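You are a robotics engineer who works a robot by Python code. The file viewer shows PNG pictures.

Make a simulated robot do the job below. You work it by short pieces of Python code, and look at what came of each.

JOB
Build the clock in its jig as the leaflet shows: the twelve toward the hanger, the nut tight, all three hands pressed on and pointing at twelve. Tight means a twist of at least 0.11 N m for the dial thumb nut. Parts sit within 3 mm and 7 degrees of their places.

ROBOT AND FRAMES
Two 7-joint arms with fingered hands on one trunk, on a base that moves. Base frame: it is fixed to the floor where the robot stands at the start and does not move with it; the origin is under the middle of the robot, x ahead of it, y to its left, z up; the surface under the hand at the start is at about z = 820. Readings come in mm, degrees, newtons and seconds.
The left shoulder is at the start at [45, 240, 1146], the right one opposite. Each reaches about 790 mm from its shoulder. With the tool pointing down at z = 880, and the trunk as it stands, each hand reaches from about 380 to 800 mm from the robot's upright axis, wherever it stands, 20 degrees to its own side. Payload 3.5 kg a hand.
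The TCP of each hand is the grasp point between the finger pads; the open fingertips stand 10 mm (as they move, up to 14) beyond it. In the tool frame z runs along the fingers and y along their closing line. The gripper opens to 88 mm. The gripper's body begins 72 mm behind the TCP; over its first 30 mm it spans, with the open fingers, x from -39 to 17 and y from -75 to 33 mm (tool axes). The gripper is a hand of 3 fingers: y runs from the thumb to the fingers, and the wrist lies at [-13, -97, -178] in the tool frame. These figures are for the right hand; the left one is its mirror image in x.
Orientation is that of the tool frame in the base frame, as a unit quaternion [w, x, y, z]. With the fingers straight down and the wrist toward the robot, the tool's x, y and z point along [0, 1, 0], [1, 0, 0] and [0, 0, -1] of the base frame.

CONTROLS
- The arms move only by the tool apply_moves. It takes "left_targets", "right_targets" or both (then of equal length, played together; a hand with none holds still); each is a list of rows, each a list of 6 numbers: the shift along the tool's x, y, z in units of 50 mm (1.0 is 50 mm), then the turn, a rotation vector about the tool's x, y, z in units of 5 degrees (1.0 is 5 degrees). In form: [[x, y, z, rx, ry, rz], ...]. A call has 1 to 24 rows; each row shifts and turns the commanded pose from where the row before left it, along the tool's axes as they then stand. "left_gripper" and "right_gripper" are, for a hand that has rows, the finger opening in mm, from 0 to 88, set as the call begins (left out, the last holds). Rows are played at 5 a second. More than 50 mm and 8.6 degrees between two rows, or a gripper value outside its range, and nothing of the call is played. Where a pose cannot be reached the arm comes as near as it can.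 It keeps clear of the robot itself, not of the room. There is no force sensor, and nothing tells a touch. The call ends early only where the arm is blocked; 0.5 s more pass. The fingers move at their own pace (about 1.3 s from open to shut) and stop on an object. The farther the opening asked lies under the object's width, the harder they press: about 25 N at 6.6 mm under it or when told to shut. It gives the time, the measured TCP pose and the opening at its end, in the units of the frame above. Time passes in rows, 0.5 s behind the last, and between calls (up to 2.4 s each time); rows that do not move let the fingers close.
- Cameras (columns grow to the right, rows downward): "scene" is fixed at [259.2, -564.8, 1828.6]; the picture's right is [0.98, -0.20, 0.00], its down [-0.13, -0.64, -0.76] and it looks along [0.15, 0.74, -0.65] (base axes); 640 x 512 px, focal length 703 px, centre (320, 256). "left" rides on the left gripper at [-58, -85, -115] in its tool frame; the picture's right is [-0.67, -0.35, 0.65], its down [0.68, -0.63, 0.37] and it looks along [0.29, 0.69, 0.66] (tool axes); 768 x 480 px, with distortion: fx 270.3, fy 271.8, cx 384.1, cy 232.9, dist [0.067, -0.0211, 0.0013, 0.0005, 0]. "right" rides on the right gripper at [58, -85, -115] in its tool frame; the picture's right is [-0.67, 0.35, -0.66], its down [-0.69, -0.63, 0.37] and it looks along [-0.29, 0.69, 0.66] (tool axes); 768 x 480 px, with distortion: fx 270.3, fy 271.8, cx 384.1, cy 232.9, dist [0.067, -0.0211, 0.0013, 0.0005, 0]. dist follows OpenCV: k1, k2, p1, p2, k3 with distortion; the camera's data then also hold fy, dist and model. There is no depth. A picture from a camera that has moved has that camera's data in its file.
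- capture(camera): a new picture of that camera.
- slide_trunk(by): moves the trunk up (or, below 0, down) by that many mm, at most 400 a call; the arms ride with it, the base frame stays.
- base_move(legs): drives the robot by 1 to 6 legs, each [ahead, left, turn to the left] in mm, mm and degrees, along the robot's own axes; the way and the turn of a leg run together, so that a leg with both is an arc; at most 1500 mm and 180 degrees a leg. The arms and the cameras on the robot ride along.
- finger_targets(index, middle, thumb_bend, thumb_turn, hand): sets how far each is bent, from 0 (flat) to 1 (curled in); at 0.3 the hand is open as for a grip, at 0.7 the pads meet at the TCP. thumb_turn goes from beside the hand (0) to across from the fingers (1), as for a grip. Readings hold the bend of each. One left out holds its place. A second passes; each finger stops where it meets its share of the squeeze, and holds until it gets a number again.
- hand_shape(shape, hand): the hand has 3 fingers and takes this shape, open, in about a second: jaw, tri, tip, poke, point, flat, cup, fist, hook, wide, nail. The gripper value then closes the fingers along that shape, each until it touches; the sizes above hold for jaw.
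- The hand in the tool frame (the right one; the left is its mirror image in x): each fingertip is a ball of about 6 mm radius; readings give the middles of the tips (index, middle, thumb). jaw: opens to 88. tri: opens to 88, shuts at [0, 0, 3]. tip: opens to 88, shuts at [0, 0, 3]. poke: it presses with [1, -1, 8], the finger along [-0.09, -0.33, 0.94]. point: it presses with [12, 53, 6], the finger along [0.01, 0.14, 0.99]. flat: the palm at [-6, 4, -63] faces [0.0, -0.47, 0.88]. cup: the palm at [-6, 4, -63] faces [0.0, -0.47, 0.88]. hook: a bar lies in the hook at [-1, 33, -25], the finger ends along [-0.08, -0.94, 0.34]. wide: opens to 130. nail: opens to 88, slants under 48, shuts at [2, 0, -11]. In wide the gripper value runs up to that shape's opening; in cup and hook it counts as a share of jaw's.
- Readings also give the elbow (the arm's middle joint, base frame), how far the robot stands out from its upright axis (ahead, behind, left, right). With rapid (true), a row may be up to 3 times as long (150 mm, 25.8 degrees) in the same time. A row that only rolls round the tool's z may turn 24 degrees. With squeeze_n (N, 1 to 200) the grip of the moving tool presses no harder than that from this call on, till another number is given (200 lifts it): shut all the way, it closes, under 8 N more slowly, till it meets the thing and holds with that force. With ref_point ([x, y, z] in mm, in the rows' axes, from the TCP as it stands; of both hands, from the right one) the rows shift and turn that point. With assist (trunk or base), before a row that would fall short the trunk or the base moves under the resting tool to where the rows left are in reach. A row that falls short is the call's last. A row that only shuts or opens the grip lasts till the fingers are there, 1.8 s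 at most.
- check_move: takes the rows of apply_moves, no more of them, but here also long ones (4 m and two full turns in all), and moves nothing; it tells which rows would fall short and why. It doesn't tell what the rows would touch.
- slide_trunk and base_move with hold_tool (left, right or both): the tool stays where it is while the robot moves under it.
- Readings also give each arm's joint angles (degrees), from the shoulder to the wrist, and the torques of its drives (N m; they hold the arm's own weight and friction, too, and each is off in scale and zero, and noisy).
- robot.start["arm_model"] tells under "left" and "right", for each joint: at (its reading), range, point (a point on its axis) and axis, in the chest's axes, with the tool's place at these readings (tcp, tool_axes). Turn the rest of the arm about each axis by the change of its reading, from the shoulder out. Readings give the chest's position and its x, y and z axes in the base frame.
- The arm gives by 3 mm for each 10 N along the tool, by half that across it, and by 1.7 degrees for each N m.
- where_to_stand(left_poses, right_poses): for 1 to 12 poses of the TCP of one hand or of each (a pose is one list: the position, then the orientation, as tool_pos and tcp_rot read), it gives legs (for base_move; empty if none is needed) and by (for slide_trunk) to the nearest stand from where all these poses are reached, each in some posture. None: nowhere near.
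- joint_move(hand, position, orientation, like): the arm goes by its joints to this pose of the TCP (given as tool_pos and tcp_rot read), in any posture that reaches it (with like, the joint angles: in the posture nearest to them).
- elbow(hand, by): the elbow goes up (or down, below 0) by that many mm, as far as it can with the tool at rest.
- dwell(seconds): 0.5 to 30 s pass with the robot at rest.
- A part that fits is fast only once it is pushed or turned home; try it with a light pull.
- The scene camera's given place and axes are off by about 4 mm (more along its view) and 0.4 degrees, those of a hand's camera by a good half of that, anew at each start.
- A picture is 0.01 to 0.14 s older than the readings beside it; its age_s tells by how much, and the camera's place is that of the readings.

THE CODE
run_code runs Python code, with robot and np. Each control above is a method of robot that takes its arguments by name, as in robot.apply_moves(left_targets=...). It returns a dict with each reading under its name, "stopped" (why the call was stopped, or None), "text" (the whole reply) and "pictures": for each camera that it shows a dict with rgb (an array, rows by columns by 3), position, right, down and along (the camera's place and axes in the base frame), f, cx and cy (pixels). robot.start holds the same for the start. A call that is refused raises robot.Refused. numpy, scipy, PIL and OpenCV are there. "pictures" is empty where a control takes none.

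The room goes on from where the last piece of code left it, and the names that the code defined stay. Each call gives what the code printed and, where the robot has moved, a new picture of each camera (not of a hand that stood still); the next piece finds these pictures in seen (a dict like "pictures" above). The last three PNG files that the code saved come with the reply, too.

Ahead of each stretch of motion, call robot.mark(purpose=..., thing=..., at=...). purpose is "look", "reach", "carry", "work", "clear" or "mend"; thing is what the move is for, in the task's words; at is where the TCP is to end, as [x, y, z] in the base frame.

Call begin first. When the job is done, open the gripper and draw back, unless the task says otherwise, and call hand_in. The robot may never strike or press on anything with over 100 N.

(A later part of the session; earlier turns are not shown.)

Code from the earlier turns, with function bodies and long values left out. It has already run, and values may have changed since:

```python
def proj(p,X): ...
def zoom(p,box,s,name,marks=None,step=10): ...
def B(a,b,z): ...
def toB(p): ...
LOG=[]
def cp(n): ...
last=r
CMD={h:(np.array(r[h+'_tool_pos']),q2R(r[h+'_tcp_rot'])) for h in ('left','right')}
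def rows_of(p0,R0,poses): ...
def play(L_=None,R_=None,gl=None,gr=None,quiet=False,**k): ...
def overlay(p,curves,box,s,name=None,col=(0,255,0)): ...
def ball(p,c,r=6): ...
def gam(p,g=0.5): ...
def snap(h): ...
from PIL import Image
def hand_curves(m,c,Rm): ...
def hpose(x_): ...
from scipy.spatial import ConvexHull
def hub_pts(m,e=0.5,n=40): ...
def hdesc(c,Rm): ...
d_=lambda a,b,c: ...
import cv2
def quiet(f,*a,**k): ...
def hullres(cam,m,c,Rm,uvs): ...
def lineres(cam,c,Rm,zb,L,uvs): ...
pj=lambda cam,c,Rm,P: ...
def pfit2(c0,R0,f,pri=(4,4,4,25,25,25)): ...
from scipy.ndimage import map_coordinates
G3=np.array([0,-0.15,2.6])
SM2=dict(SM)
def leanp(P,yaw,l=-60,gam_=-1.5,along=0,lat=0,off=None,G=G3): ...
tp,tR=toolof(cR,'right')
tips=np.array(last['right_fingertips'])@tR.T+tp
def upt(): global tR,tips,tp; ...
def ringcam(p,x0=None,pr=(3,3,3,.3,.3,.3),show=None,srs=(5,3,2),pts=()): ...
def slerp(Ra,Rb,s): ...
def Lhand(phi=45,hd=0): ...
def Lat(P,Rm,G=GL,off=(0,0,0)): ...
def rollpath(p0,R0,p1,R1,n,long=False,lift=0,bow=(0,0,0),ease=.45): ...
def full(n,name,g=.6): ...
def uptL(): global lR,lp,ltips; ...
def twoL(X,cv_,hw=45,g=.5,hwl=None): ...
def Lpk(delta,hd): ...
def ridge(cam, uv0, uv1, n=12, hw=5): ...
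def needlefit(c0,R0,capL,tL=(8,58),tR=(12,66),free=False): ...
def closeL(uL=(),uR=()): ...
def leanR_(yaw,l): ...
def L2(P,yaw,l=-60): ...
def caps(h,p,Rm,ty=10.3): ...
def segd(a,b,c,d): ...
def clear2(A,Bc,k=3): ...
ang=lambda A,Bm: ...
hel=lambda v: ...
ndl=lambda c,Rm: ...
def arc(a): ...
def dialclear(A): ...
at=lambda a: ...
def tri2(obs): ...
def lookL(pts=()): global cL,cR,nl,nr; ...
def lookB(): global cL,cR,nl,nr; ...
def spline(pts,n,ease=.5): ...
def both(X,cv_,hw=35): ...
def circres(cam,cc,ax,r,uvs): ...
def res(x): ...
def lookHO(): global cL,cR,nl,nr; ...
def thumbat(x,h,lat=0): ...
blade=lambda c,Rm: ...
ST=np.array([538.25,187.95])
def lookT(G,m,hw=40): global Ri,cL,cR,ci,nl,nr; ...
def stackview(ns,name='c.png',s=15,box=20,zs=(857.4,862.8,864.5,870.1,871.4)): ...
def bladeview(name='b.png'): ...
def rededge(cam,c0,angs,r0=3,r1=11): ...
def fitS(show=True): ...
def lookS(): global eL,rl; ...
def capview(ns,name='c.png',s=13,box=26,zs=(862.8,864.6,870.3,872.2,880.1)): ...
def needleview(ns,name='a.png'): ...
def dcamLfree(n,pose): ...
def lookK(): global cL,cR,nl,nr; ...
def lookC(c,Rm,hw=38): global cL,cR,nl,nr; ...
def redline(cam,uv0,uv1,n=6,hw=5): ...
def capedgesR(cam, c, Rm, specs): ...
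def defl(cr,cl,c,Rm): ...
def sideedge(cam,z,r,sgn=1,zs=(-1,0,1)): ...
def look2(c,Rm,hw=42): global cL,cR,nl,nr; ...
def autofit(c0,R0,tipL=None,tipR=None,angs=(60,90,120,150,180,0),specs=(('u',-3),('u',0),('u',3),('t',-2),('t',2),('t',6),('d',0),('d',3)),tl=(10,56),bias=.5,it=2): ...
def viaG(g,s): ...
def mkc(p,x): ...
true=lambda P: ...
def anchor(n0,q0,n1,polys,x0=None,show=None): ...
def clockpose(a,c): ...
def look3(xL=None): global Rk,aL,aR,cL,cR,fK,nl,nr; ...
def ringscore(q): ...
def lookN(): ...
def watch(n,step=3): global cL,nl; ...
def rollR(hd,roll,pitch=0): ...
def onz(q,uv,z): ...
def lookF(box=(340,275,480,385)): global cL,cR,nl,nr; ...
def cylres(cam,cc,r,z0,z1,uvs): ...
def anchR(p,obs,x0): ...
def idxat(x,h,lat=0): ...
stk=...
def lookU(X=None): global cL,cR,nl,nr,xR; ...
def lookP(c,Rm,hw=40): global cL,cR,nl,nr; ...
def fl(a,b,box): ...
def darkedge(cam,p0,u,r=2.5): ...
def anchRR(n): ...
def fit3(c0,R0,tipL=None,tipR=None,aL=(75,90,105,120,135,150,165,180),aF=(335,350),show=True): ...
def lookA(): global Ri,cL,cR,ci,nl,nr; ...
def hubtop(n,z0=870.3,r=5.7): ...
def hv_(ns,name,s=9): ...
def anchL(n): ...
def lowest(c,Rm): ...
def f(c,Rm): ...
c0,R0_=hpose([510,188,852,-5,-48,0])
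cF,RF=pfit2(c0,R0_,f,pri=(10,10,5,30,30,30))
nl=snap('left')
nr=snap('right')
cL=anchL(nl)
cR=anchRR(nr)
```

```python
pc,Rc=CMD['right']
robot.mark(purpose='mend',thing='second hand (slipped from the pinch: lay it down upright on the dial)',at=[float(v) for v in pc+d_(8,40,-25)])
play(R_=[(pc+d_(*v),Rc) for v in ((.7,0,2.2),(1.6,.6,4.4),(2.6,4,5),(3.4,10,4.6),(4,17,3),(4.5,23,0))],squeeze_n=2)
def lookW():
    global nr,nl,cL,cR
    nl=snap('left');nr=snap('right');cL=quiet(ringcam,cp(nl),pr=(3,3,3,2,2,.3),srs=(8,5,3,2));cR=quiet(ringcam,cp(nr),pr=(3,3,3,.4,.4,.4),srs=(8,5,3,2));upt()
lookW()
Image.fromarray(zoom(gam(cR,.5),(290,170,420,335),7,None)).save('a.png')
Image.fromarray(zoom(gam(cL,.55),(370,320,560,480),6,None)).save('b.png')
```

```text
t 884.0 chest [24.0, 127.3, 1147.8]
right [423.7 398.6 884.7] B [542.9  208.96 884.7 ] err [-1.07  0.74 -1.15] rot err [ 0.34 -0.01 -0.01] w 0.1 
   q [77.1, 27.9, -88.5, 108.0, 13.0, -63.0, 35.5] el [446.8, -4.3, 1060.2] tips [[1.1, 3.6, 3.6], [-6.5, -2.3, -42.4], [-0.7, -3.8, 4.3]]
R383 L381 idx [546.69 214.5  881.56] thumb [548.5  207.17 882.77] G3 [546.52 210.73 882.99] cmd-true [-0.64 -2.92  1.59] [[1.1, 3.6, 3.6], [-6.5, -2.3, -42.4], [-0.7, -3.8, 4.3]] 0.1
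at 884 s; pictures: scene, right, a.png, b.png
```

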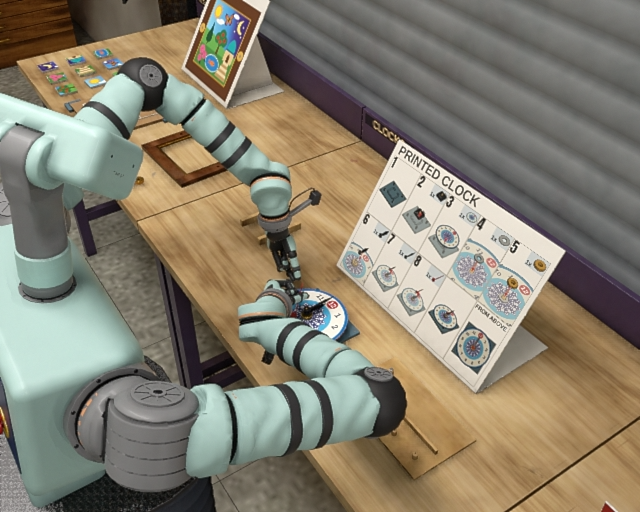

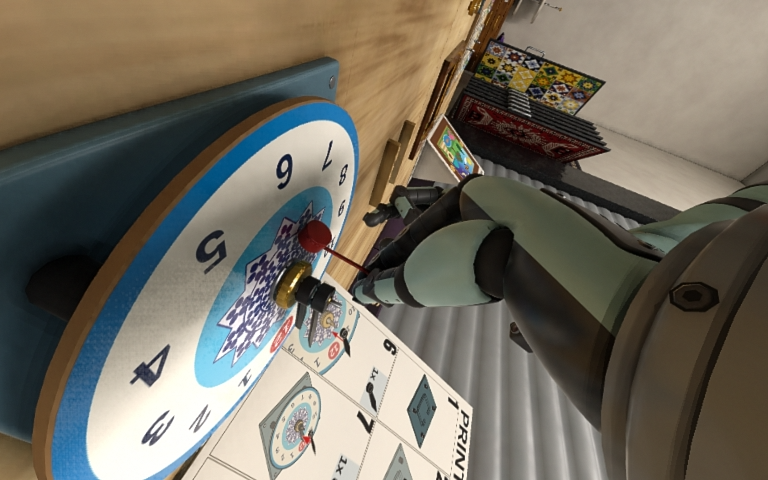

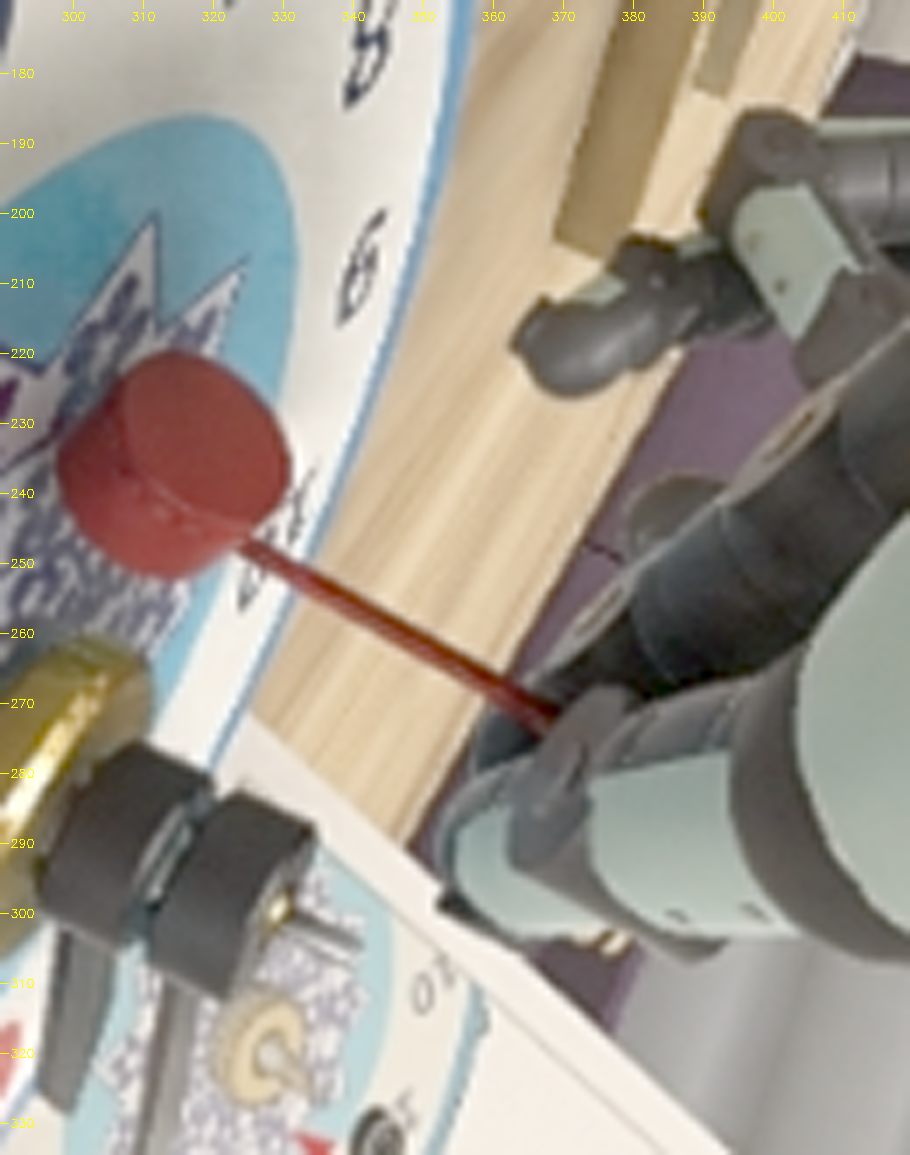

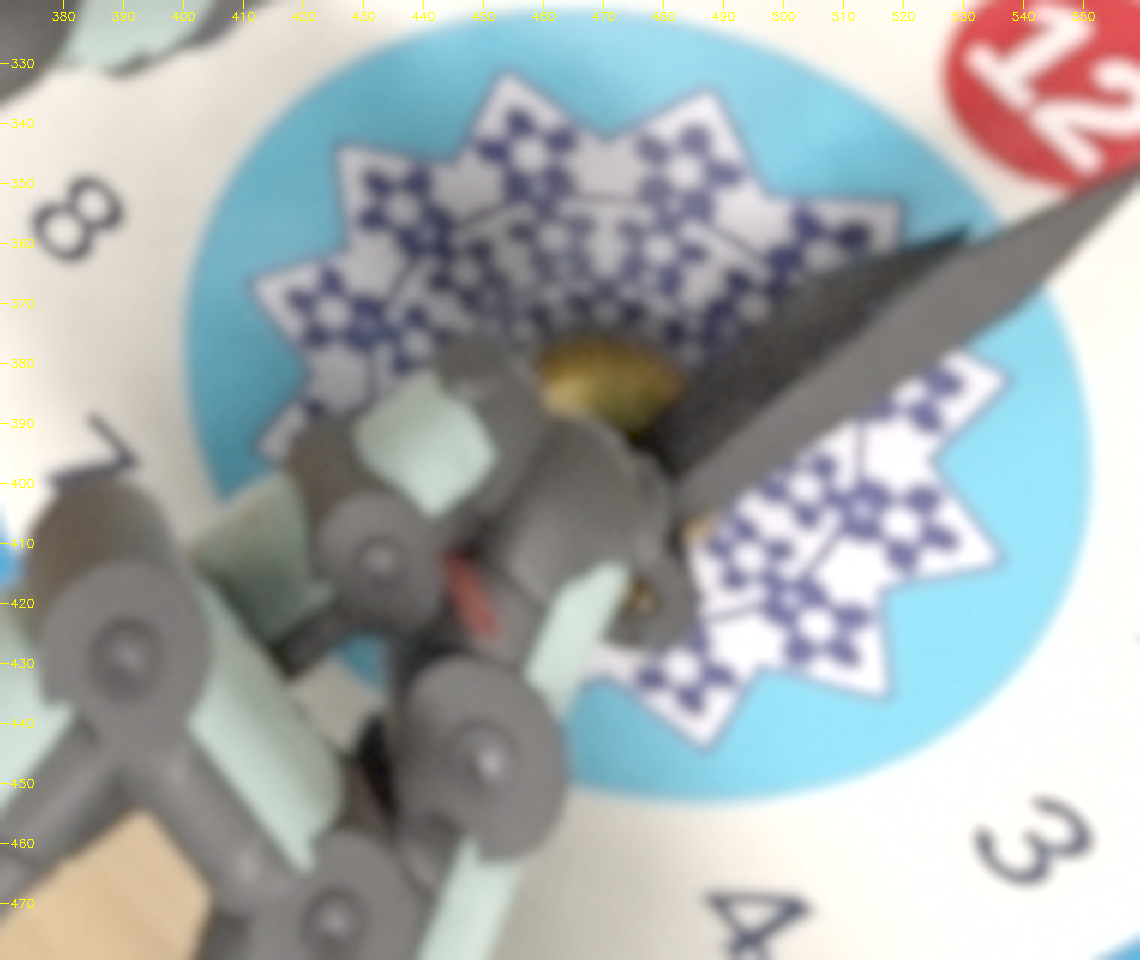

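```python
def f(c,Rm):
    return np.r_[hullres(cR,SM2,c,Rm,[(297.7,236),(303,226.3),(312,219.8),(322,222),(330.7,235),(327.5,243),(320,249),(312,252.2),(303,247)])/.6,circres(cR,c+Rm[:,2]*7.9,Rm[:,2],6.0,[(307.3,229),(312.5,239),(321,244.3)])/.9,
      lineres(cR,c,Rm,.94,62,np.array([(326,247.7),(345,259),(364,270)]))/.5,
      lineres(cL,c,Rm,.94,62,np.array([(445.8,414),(449.5,423)]))/.8,(pj(cL,c,Rm,[68,0,.94])-[450.7,425.7])/3.,(lowest(c,Rm)-847.5)/.5]
best=None
for r_ in (-60,-30,0,30):
    c0,R0_=hpose([510,190,853,30,-42,r_]);c,Rm=quiet(pfit2,c0,R0_,f,pri=(15,15,5,50,50,50));s=np.abs(f(c,Rm)).sum();print(r_,round(s,1),hdesc(c,Rm))
    if best is None or s<best[0]:best=(s,c,Rm)
cF,RF=pfit2(best[1],best[2],f,pri=(10,10,5,30,30,30))
print('needle tip',toB(cF+RF@[68.5,0,.94]),'lowest',lowest(cF,RF),'tips in hub frame',((tips[[0,2]]-cF)@RF).round(1),'y axis',toB(RF[:,1]))
Image.fromarray(overlay(gam(cR,.5),hand_curves(SM2,cF,RF)+[ball(cR,tips[k],5.3) for k in (0,2)],(285,205,400,315),8)).save('a.png')
Image.fromarray(overlay(gam(cL,.55),hand_curves(SM2,cF,RF)+[ball(cL,tips[k],5.3) for k in (0,2)],(400,360,500,460),9)).save('b.png')
```

```text
-60 8.6 foot [518.43 199.03 852.71] heading 30.5 blade rise 55.8 axis [-0.87  0.11  0.47]
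-30 8.6 foot [518.43 199.04 852.71] heading 30.5 blade rise 55.8 axis [-0.87  0.11  0.47]
0 8.6 foot [518.44 199.04 852.71] heading 30.5 blade rise 55.8 axis [-0.87  0.11  0.47]
30 8.7 foot [518.44 199.05 852.71] heading 30.5 blade rise 55.8 axis [-0.87  0.11  0.47]
foot [518.49 199.08 852.7 ] heading 30.5 blade rise 55.9 axis [-0.87  0.11  0.47] 
  sd [0.6 1.  0.3 1.5 1.2 1.7] res [-0.4  0.3  0.1  0.3  0.3 -0.6 -0.2  0.8 -0.4 -0.1 -0.   0.6  0.   0.5  0.3 -1.   1.2  0.9  0.6 -0.1]
needle tip [550.78 218.69 909.85] lowest 847.4686901930804 tips in hub frame [[ 41.9   4.8  -9.3]
 [ 41.7  -2.7 -11.1]] y axis [-0.04  0.95 -0.3 ]
at 884 s; pictures: a.png, b.png
```

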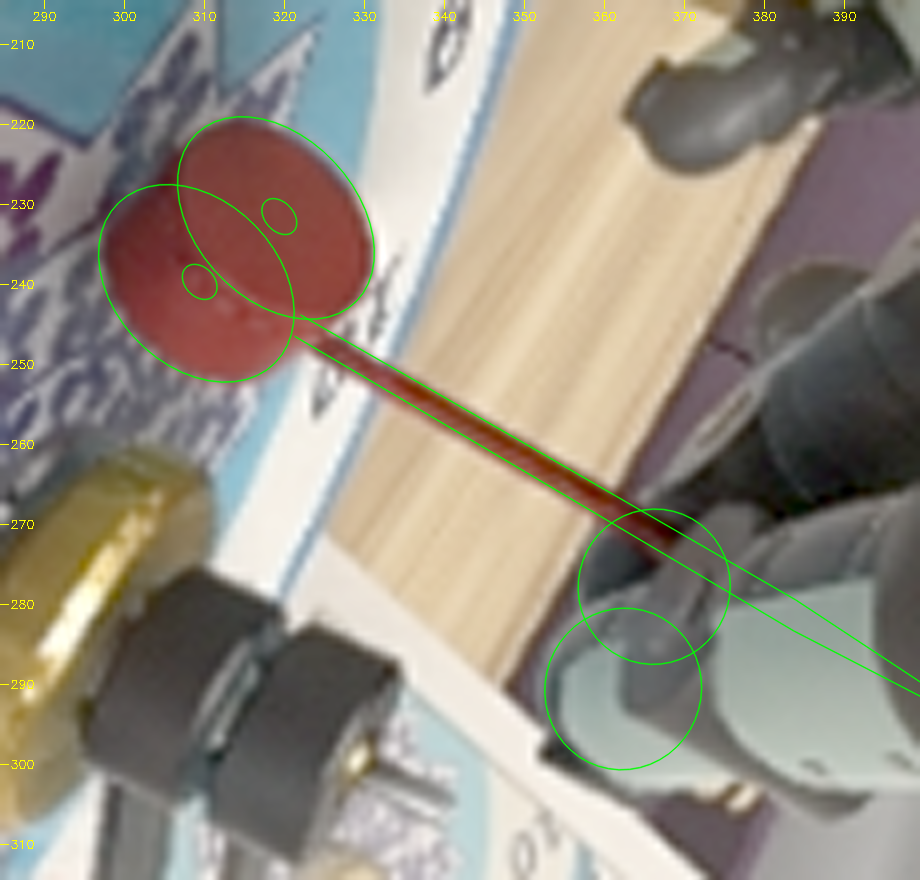

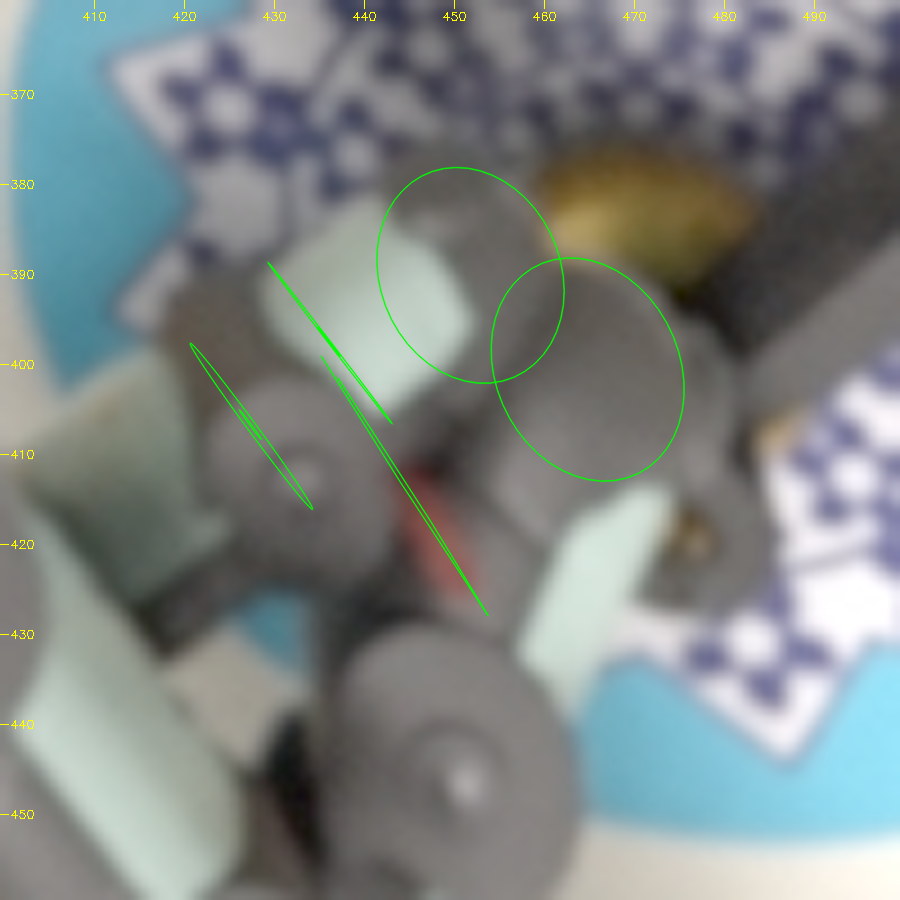

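```python
pc,Rc=CMD['right'];OL=np.array([0,-2.5,2.2]);print(toB(pc+Rc@G3),hel(Rc[:,1]),hel(Rc[:,2]))
for P,y in (((503,193,853.5),135),((505,200,853.5),125),((505,205,853.5),115),((529,226,853.5),115)):
    g=leanp(P,y,gam_=0);t=robot.check_move(right_targets=rows_of(pc,Rc,[leanp((P[0],P[1],885),y,gam_=0),g,leanp((P[0],P[1],890),y,gam_=0),leanp((*ST,890),92,gam_=0)]))['text']
    Bq=caps('right',g[0]-d_(*OL),g[1],15);print(P,y,t[:60].replace('\n',' '),'|',clear2(Bq,stk,2),dialclear(Bq),'cam',toB(g[0]+g[1]@[58,-85,-115]).round(),'wrist',toB(g[0]+g[1]@[-13,-97,-178]).round())
for P in ((541,224,855),(541,228,855),(545,230,855),(550,232,855)):
    p_=B(*P)-Rc@G3;Bq=caps('right',p_,Rc,4);print(P,clear2(Bq,stk,3),'|',clear2(Bq,caps('left',*CMD['left'],14),1),dialclear(Bq))
```

```text
[545.88 207.82 884.58] (92, 0) (2, -29)
(503, 193, 853.5) 135 every row is in reach right fingertips at the last pose, as  | tt-nut 7.5 t2-nut 12.2 it -0.2 cam [470.  38. 864.] wrist [465.  16. 957.]
(505, 200, 853.5) 125 every row is in reach right fingertips at the last pose, as  | tt-nut 6.8 t2-nut 11.3 it -0.2 cam [446.  53. 864.] wrist [438.  32. 957.]
(505, 205, 853.5) 115 every row is in reach right fingertips at the last pose, as  | tt-nut 9.3 t2-nut 13.9 it -0.2 cam [422.  70. 864.] wrist [410.  51. 957.]
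(529, 226, 853.5) 115 every row is in reach right fingertips at the last pose, as  | t2-nut -1.7 tt-nut 0.8 it -0.2 cam [446.  91. 864.] wrist [434.  72. 957.]
(541, 224, 855) t2-nut 7.2 tt-nut 9.7 t1-nut 9.9 | i2-tt 36.6 it 1.3
(541, 228, 855) t2-nut 10.5 t1-nut 11.7 t1-hub 12.0 | i2-tt 34.6 it 1.3
(545, 230, 855) t1-nut 10.0 t1-hub 10.0 t2-nut 10.8 | i2-tt 30.8 it 1.3
(550, 232, 855) t1-hub 8.1 t1-nut 8.4 t2-nut 10.8 | i2-tt 26.4 it 1.3
at 884 s; pictures: scene
```

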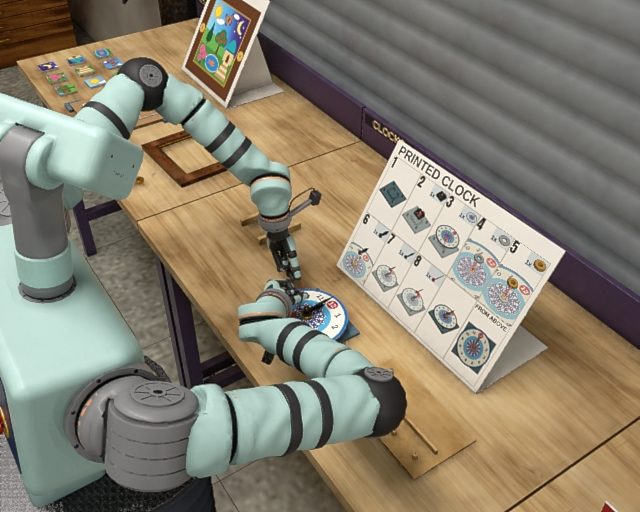

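```python
pc,Rc=CMD['right'];g0=toB(tp+tR@G3)
P_,e=spline([g0,[551,218,879],[553.5,223.5,873],[551.5,223.5,864],[549.5,223,855.7]],9,ease=.3)
mn=99
for P in P_:
    Bq=caps('right',B(*P)-Rc@G3,Rc,4);s=clear2(Bq,stk,1);mn=min(mn,float(s.split()[-1]));print(P.round(1),s,dialclear(Bq))
if mn>1.5:
    play(R_=[(pc+d_(*(P-g0)),Rc) for P in P_])
    lookW()
    Image.fromarray(zoom(gam(cR,.5),(290,150,430,335),6,None)).save('a.png')
    Image.fromarray(zoom(gam(cL,.55),(370,290,560,460),6,None)).save('b.png')
```

```text
[548.1 213.1 881.8] t2-pin 8.0 it 28.1
[549.8 216.  880.3] t2-pin 8.9 it 26.6
[551.7 219.3 878. ] t2-pin 9.7 it 24.3
[553.2 222.4 874.9] t1-pin 8.6 it 21.2
[553.4 224.  871. ] t1-pin 7.1 it 17.3
[552.3 223.8 866.6] t1-hub 5.4 it 12.9
[551.  223.3 862.4] t1-hub 3.7 it 8.7
[550.2 223.1 858.7] t1-hub 2.7 it 5.0
[549.5 223.  855.7] t1-hub 2.4 it 2.0
t 886.0 chest [24.0, 127.2, 1147.8]
right [422.1 411.4 857.4] B [546.25 221.42 857.4 ] err [-0.79  1.06 -1.15] rot err [ 0.34 -0.01 -0.01] w 0.1 
   q [74.4, 24.1, -89.3, 102.1, 8.7, -60.5, 35.5] el [435.5, 7.5, 1038.3] tips [[1.1, 3.6, 3.6], [-6.5, -2.3, -42.4], [-0.7, -3.8, 4.3]]
R384 L382 idx [549.11 227.16 853.84] thumb [550.93 219.83 855.05] G3 [548.94 223.4  855.28] cmd-true [-0.08 -3.31  2.01] [[1.1, 3.6, 3.6], [-6.5, -2.3, -42.4], [-0.7, -3.8, 4.3]] 0.1
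at 886 s; pictures: scene, right, a.png, b.png
```

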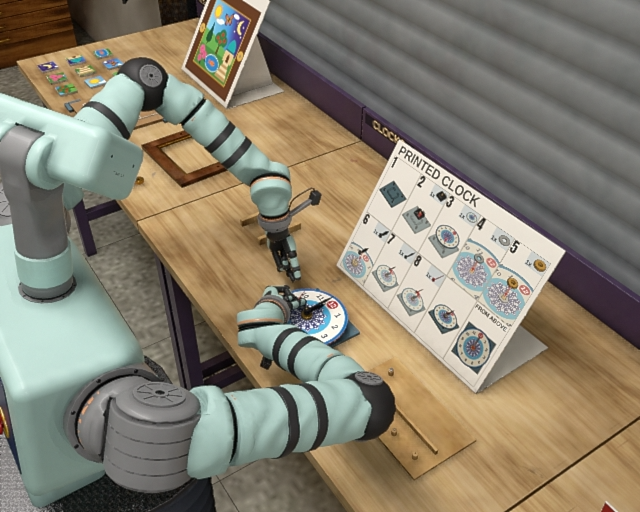

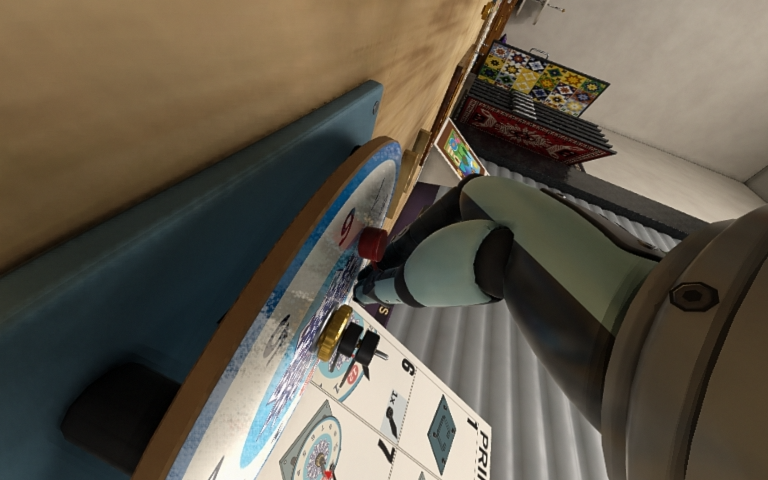

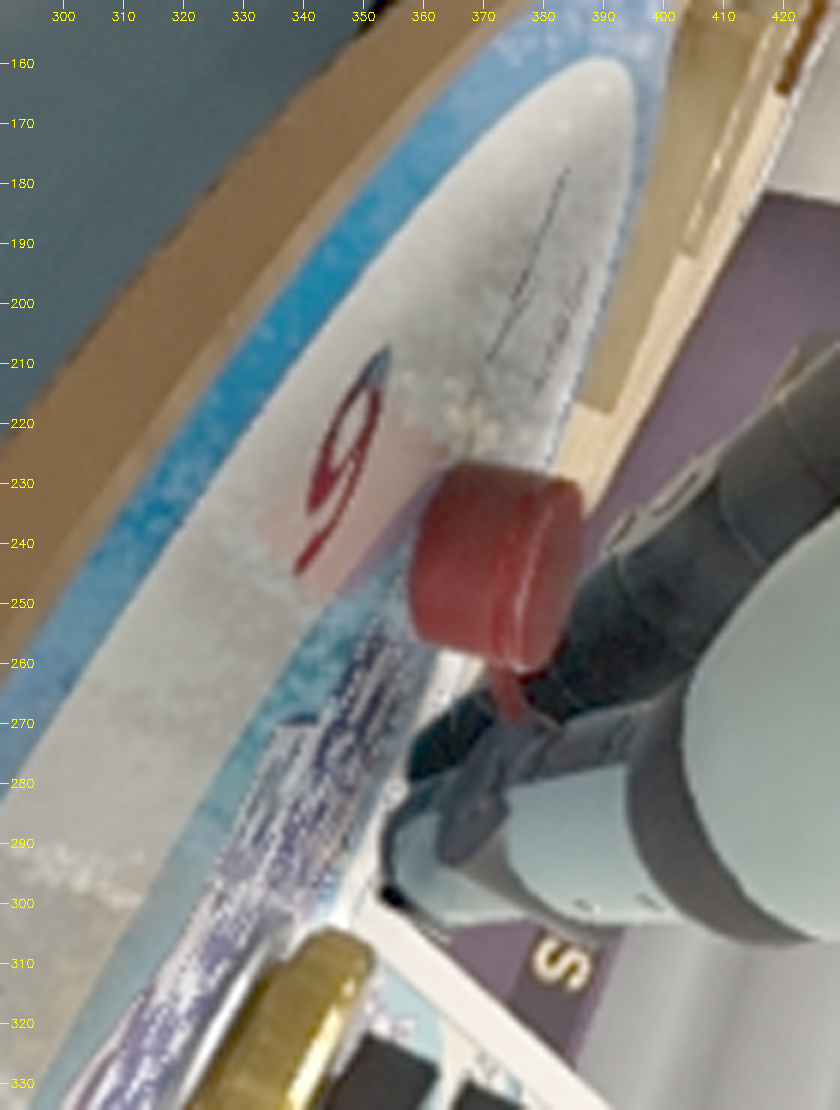

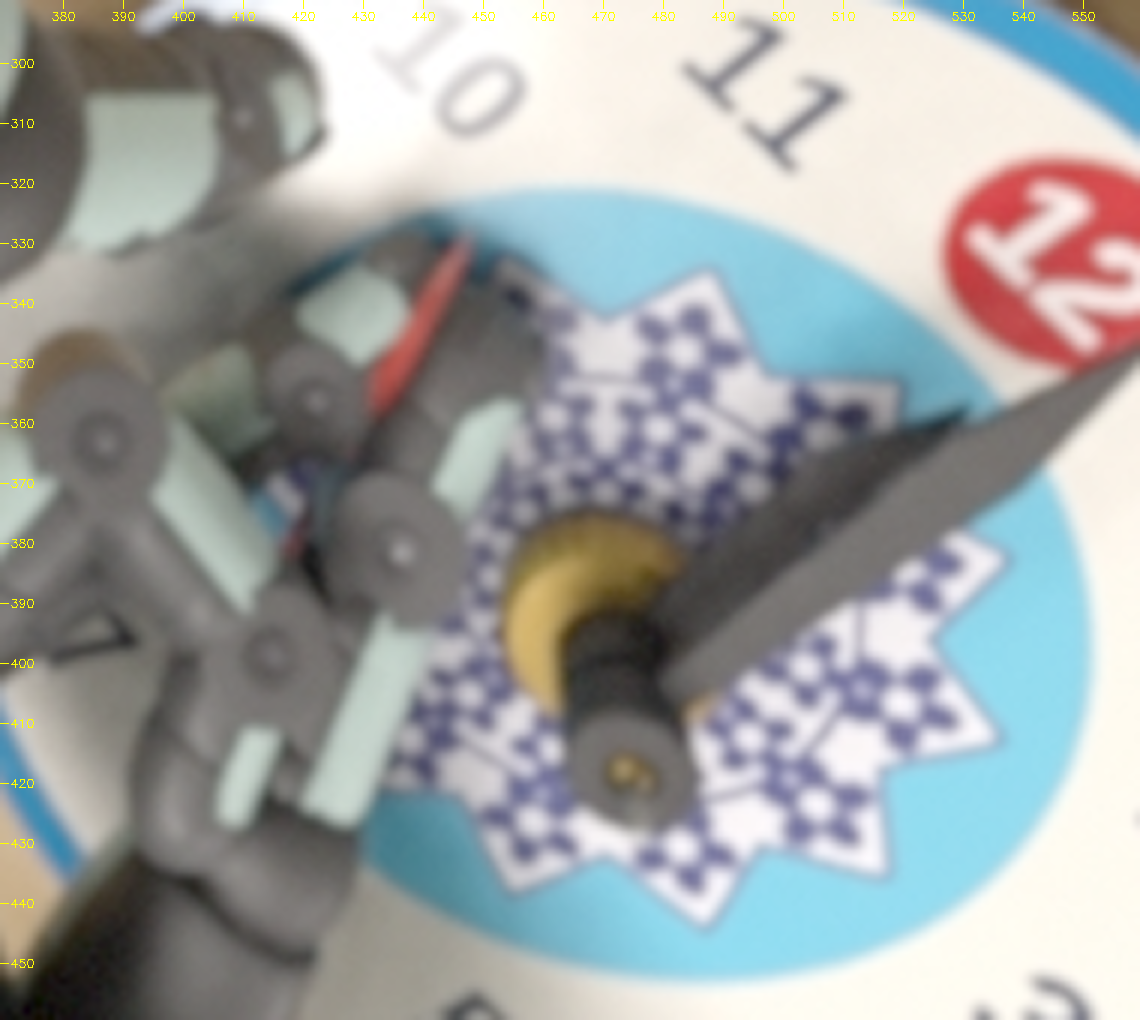

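```python
pc,Rc=CMD['right']
play(R_=[(pc+d_(*v),Rc) for v in ((0,1,0),(0,2.5,0),(0,3.5,.5),(0,4,2),(-.5,4,6),(-2,3.5,12))],gr=15,squeeze_n=8)
lookW()
Image.fromarray(zoom(gam(cR,.5),(300,205,400,335),8,None)).save('a.png')
Image.fromarray(zoom(gam(cL,.55),(370,290,560,460),6,None)).save('b.png')
```

```text
t 887.7 chest [24.1, 127.2, 1147.3]
right [417.7 414.2 870.3] B [543.24 225.67 870.3 ] err [-2.02  1.37 -0.25] rot err [ 0.34 -0.01 -0.01] w 13.1 
   q [76.5, 24.2, -89.4, 103.6, 11.2, -62.2, 36.3] el [439.2, 10.8, 1047.6] tips [[0.0, 12.7, 3.8], [-7.5, -3.5, -39.9], [0.3, -15.2, 3.4]]
R385 L383 idx [547.17 239.55 867.06] thumb [547.9  211.66 866.9 ] G3 [546.69 226.66 867.6 ] cmd-true [ 0.17 -3.08  1.69] [[0.0, 12.7, 3.8], [-7.5, -3.5, -39.9], [0.3, -15.2, 3.4]] 13.1
at 888 s; pictures: scene, right, a.png, b.png
```

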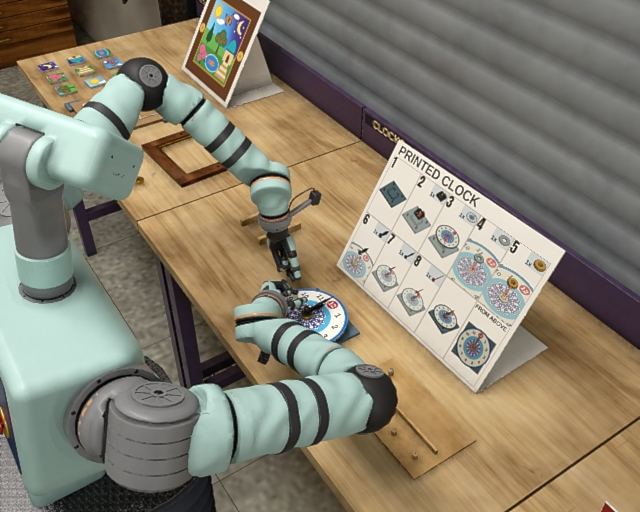

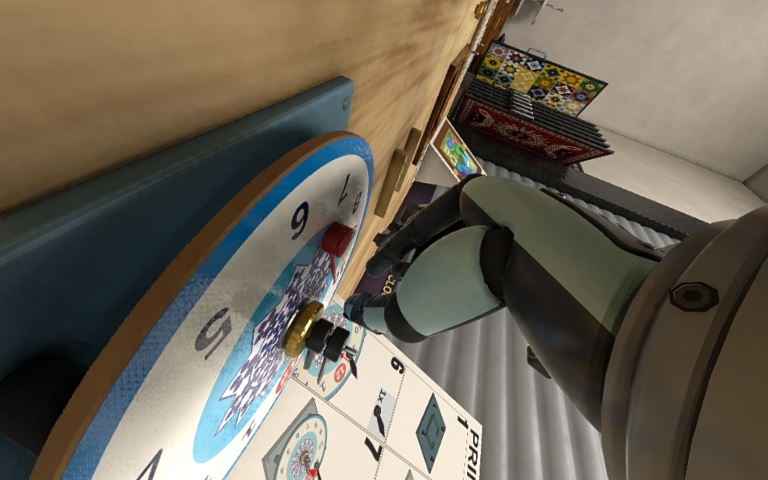

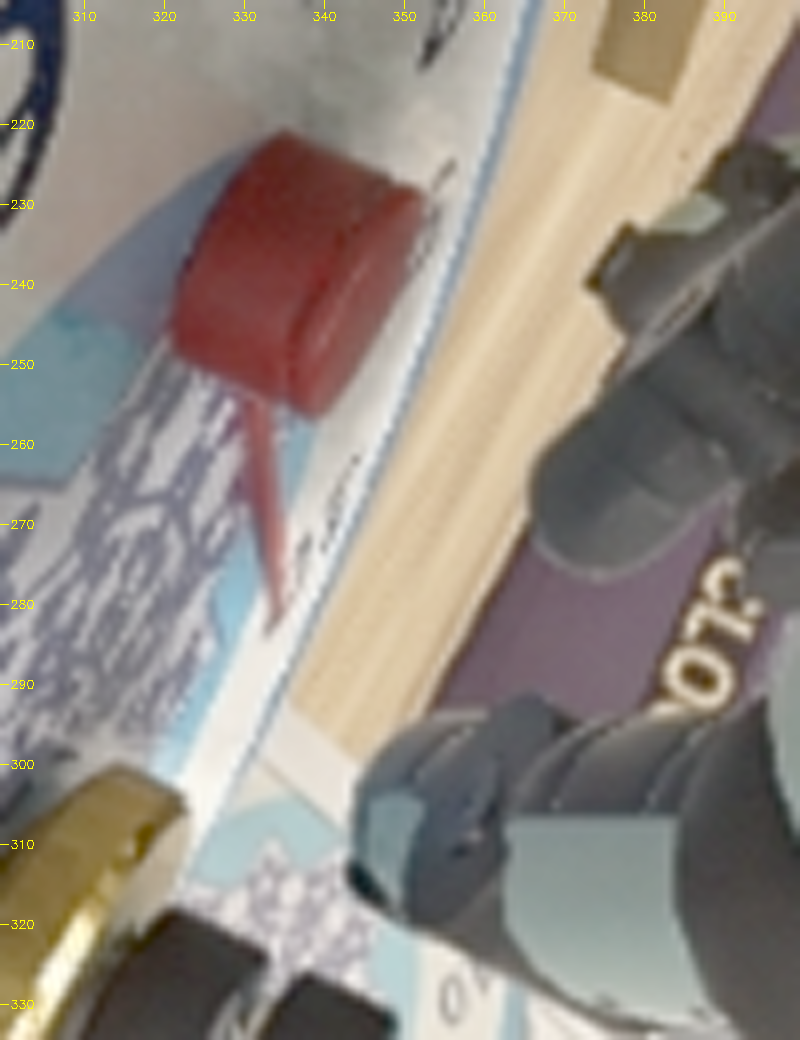

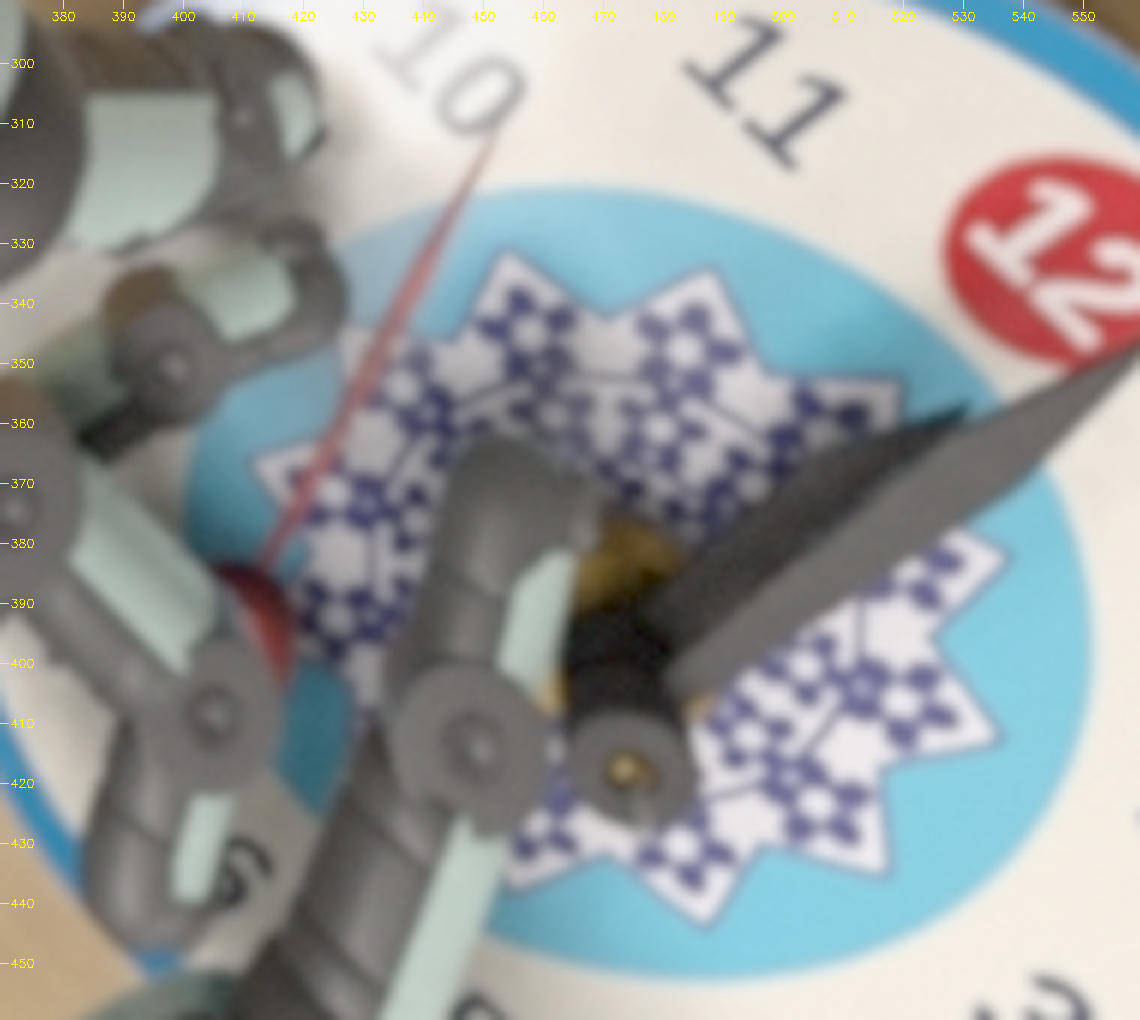

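```python
def f(c,Rm):
    return np.r_[hullres(cR,SM2,c,Rm,[(335,221),(329,227),(324,236),(321,246),(327,252),(338,256.5),(345,248),(351,236),(352,229.5),(344,225)])/.6,lineres(cR,c,Rm,.94,62,np.array([(332,257),(333.2,268),(334,277)]))/.8,
      lineres(cL,c,Rm,.94,62,np.array([(414.5,381),(423,366),(437.5,339),(448,319.5)]))/.5,hullres(cL,SM2,c,Rm,[(409,383.8),(415.5,387),(418.5,397)])/.9,(toB(c)[2]-847.5)/.15,np.degrees(Rm[2,:2])/.4]
c0,R0_=hpose([498,205,847.5,28,0,0]);cS,RS_=pfit2(c0,R0_,f,pri=(10,10,5,30,30,30))
for i in range(376,384):print(i,fl('L376','L%d'%i,(560,420,610,470)),fl('L376','L%d'%i,(560,20,760,160)))
for r in LOG[-12:]:print(r['t'],r['chest position'],r['chest axes'][0],r['right_joint angles'])
Image.fromarray(overlay(gam(cR,.5),hand_curves(SM2,cS,RS_),(305,210,375,295),10)).save('a.png')
```

```text
foot [503.98 209.67 847.57] heading 19.8 blade rise -0.1 axis [0. 0. 1.] 
  sd [0.3 0.4 0.1 0.3 0.4 0.3] res [ 0.  -1.1 -1.  -0.4  0.6 -0.4 -1.4 -0.5 -0.  -0.3  0.2 -0.1 -0.1 -0.9 -0.   0.1  0.1 -0.9 -0.7  0.5  0.4 -0.3 -0.1]
376 [0. 0.] [ 0. -0.]
377 [0.21 0.42] [0.33 0.31]
378 [0.13 0.26] [0.18 0.25]
379 [0.07 0.09] [0.12 0.19]
380 [0.1  0.08] [0.12 0.22]
381 [1.06 0.42] [0.58 0.44]
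382 [0.93 0.33] [0.55 0.47]
383 [0.97 0.01] [0.39 0.3 ]
871.9 [24.7, 127.8, 1147.8] [0.9151, 0.3771, -0.1429] [70.1, 16.0, -84.8, 98.8, 15.5, -80.9, 41.9]
874.1 [24.7, 127.8, 1147.8] [0.9151, 0.3771, -0.1429] [70.2, 16.2, -84.8, 98.6, 15.4, -80.3, 41.7]
874.4 [24.7, 127.8, 1147.8] [0.9151, 0.3771, -0.1429] [70.3, 16.2, -84.8, 98.6, 15.5, -80.3, 41.7]
875.8 [24.7, 127.8, 1147.8] [0.9151, 0.3771, -0.1429] [70.3, 16.2, -84.8, 98.6, 15.5, -80.3, 41.7]
876.9 [24.7, 127.8, 1147.8] [0.9151, 0.3771, -0.1429] [70.8, 16.5, -83.9, 99.4, 16.7, -80.9, 41.0]
879.5 [23.7, 128.0, 1149.1] [0.9151, 0.3772, -0.1425] [73.1, 32.4, -86.6, 113.0, 8.3, -63.1, 38.0]
880.4 [23.6, 128.3, 1149.1] [0.9151, 0.3772, -0.1426] [75.8, 32.1, -88.1, 112.5, 12.3, -63.3, 34.9]
881.1 [23.7, 128.1, 1149.1] [0.9151, 0.3772, -0.1426] [75.5, 32.0, -88.2, 112.3, 12.1, -63.3, 34.9]
882.4 [24.0, 127.0, 1147.8] [0.915, 0.3772, -0.1432] [76.2, 32.0, -89.3, 112.2, 11.4, -63.2, 36.4]
884.0 [24.0, 127.3, 1147.8] [0.915, 0.3771, -0.1433] [77.1, 27.9, -88.5, 108.0, 13.0, -63.0, 35.5]
886.0 [24.0, 127.2, 1147.8] [0.915, 0.3771, -0.1433] [74.4, 24.1, -89.3, 102.1, 8.7, -60.5, 35.5]
887.7 [24.1, 127.2, 1147.3] [0.9149, 0.3771, -0.1438] [76.5, 24.2, -89.4, 103.6, 11.2, -62.2, 36.3]
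at 888 s; pictures: a.png
```

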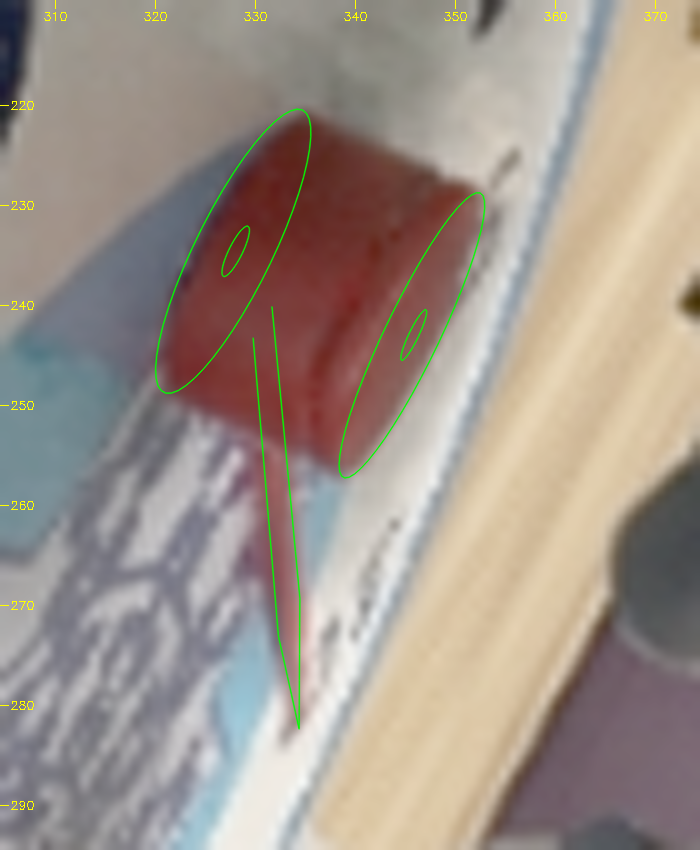

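```python
def capedgesR(cam,c,Rm,specs):
    im=cam['rgb'].astype(float);V=im[...,0]-im[...,1]*.5-im[...,2]*.5;ctr=proj(cam,c+Rm[:,2]*4)[0];ax=proj(cam,c+Rm[:,2]*8)[0]-ctr;ax/=np.linalg.norm(ax);sd=np.array([ax[1],-ax[0]]);o=[]
    E=ConvexHull(proj(cam,hub_pts(SM2,n=72)@Rm.T+c)).equations
    for kind,t in specs:
        p0,u={'u':(ctr+ax*t,sd),'d':(ctr+ax*t,-sd),'t':(ctr+sd*t,ax),'b':(ctr+sd*t,-ax)}[kind]
        k=E[:,:2]@u;s0=np.min(-(E[:,:2]@p0+E[:,2])[k>1e-6]/k[k>1e-6])
        ss=np.arange(s0-3.5,s0+3.5,.05);v=map_coordinates(V,p0[::-1,None]+u[::-1,None]*ss,order=3);g=-(v[20:]-v[:-20]);i=g.argmax();w=np.clip(g-g[i]*.6,0,None)*(abs(np.arange(len(g))-i)<30);o.append(p0+u*(w@ss[10:-10]/w.sum()))
    return np.array(o)
for k,ts_ in (('u',(-4,0,4)),('d',(-6,2,4)),('t',(-6,0,6)),('b',(-6,0,6))):print(k,hullres(cR,SM2,cS,RS_,capedgesR(cR,cS,RS_,[(k,t) for t in ts_])).round(2))
OL=np.array([.3,-2.7,2.2]);YS=109.8;SB=toB(cS)[:2]
pR,RR=CMD['right'];g0=toB(pR+RR@G3)-OL
P2,e2_=spline([g0,[527,219,868.5],[509,211.5,865],np.r_[SB,857.6]],8,ease=.4);Rh=leanp((0,0,0),YS,gam_=0)[1]
ov=[(B(*P)+d_(*OL)-slerp(RR,Rh,min(1,x*1.2))@G3,slerp(RR,Rh,min(1,x*1.2))) for P,x in zip(P2,e2_)]
sec=[('cap',cS+[0,0,3],cS+[0,0,4],6.4)]+ndl(cS,RS_);mn=99
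for p_,R_ in ov:
    Bq=caps('right',p_-d_(*OL),R_,14);s=clear2(Bq,stk+sec,2);mn=min(mn,float(s.split()[1]));print(toB(p_+R_@G3-d_(*OL)).round(1),s,dialclear(Bq))
t=robot.check_move(right_targets=rows_of(pR,RR,ov))['text'];print(t[:30])
if mn>.5 and t.startswith('every'):
    robot.mark(purpose='reach',thing='second hand',at=[float(v) for v in leanp((*SB,853.5),YS,gam_=0)[0]])
    play(R_=ov);lookP(cS,RS_,35)
```

```text
u [ 0.05  0.16 -0.16]
d [ 0.29  2.84 -1.29]
t [-0.28 -0.04 -0.21]
b [-0.22 -0.17 -0.29]
[542.4 224.8 867.4] t2-hub 2.5 tt-hub 5.1 it 13.7
[536.9 222.8 867.9] t2-hub 2.7 tt-hub 4.7 it 14.1
[530.3 220.3 868.3] t2-hub 4.2 tt-hub 5.7 it 14.6
[523.  217.4 868.7] tt-hub 7.6 t2-hub 7.9 it 14.9
[515.8 214.3 868.2] tt-nut 9.9 tt-hub 10.5 it 14.5
[510.  211.9 865.8] tt-cap 8.4 it-cap 8.8 it 12.1
[506.3 210.5 861.7] tt-cap 4.9 it-cap 5.1 it 8.0
[504.  209.7 857.6] tt-cap 2.7 it-cap 2.9 it 3.9
every row is in reach
right fi
t 889.5 chest [24.3, 127.0, 1147.3]
right [386.1 380.9 859.7] B [501.4  206.78 859.7 ] err [-0.83  0.13 -1.4 ] rot err [ 0.24 -0.17 -0.11] w 13.1 
   q [76.7, 33.8, -94.1, 111.3, -0.3, -41.7, 29.9] el [451.2, -35.6, 1063.5] tips [[0.0, 12.7, 3.8], [-7.5, -3.5, -39.9], [0.3, -15.2, 3.4]]
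ringcam [ 1.77  2.27 -2.66 -0.24  0.21  0.  ] n 244 mad 1.08 sd [0.68 0.58 0.48]
ringcam [ 0.45  1.59 -0.67 -0.2   0.09  0.04] n 116 mad 0.29 sd [0.68 0.86 0.17]
R386 L384 idx [501.4  221.14 857.1 ] thumb [510.39 194.73 857.03] G3 [504.77 208.7  857.69] cmd-true [-0.49 -1.73  2.11] [[0.0, 12.7, 3.8], [-7.5, -3.5, -39.9], [0.3, -15.2, 3.4]] 13.1
F right [0.4 1.5 0.4]
tips in hub frame [[  1.4  11.7   9.5]
 [  1.  -16.2   9.5]]
at 890 s; pictures: scene, right, a.png, b.png
```

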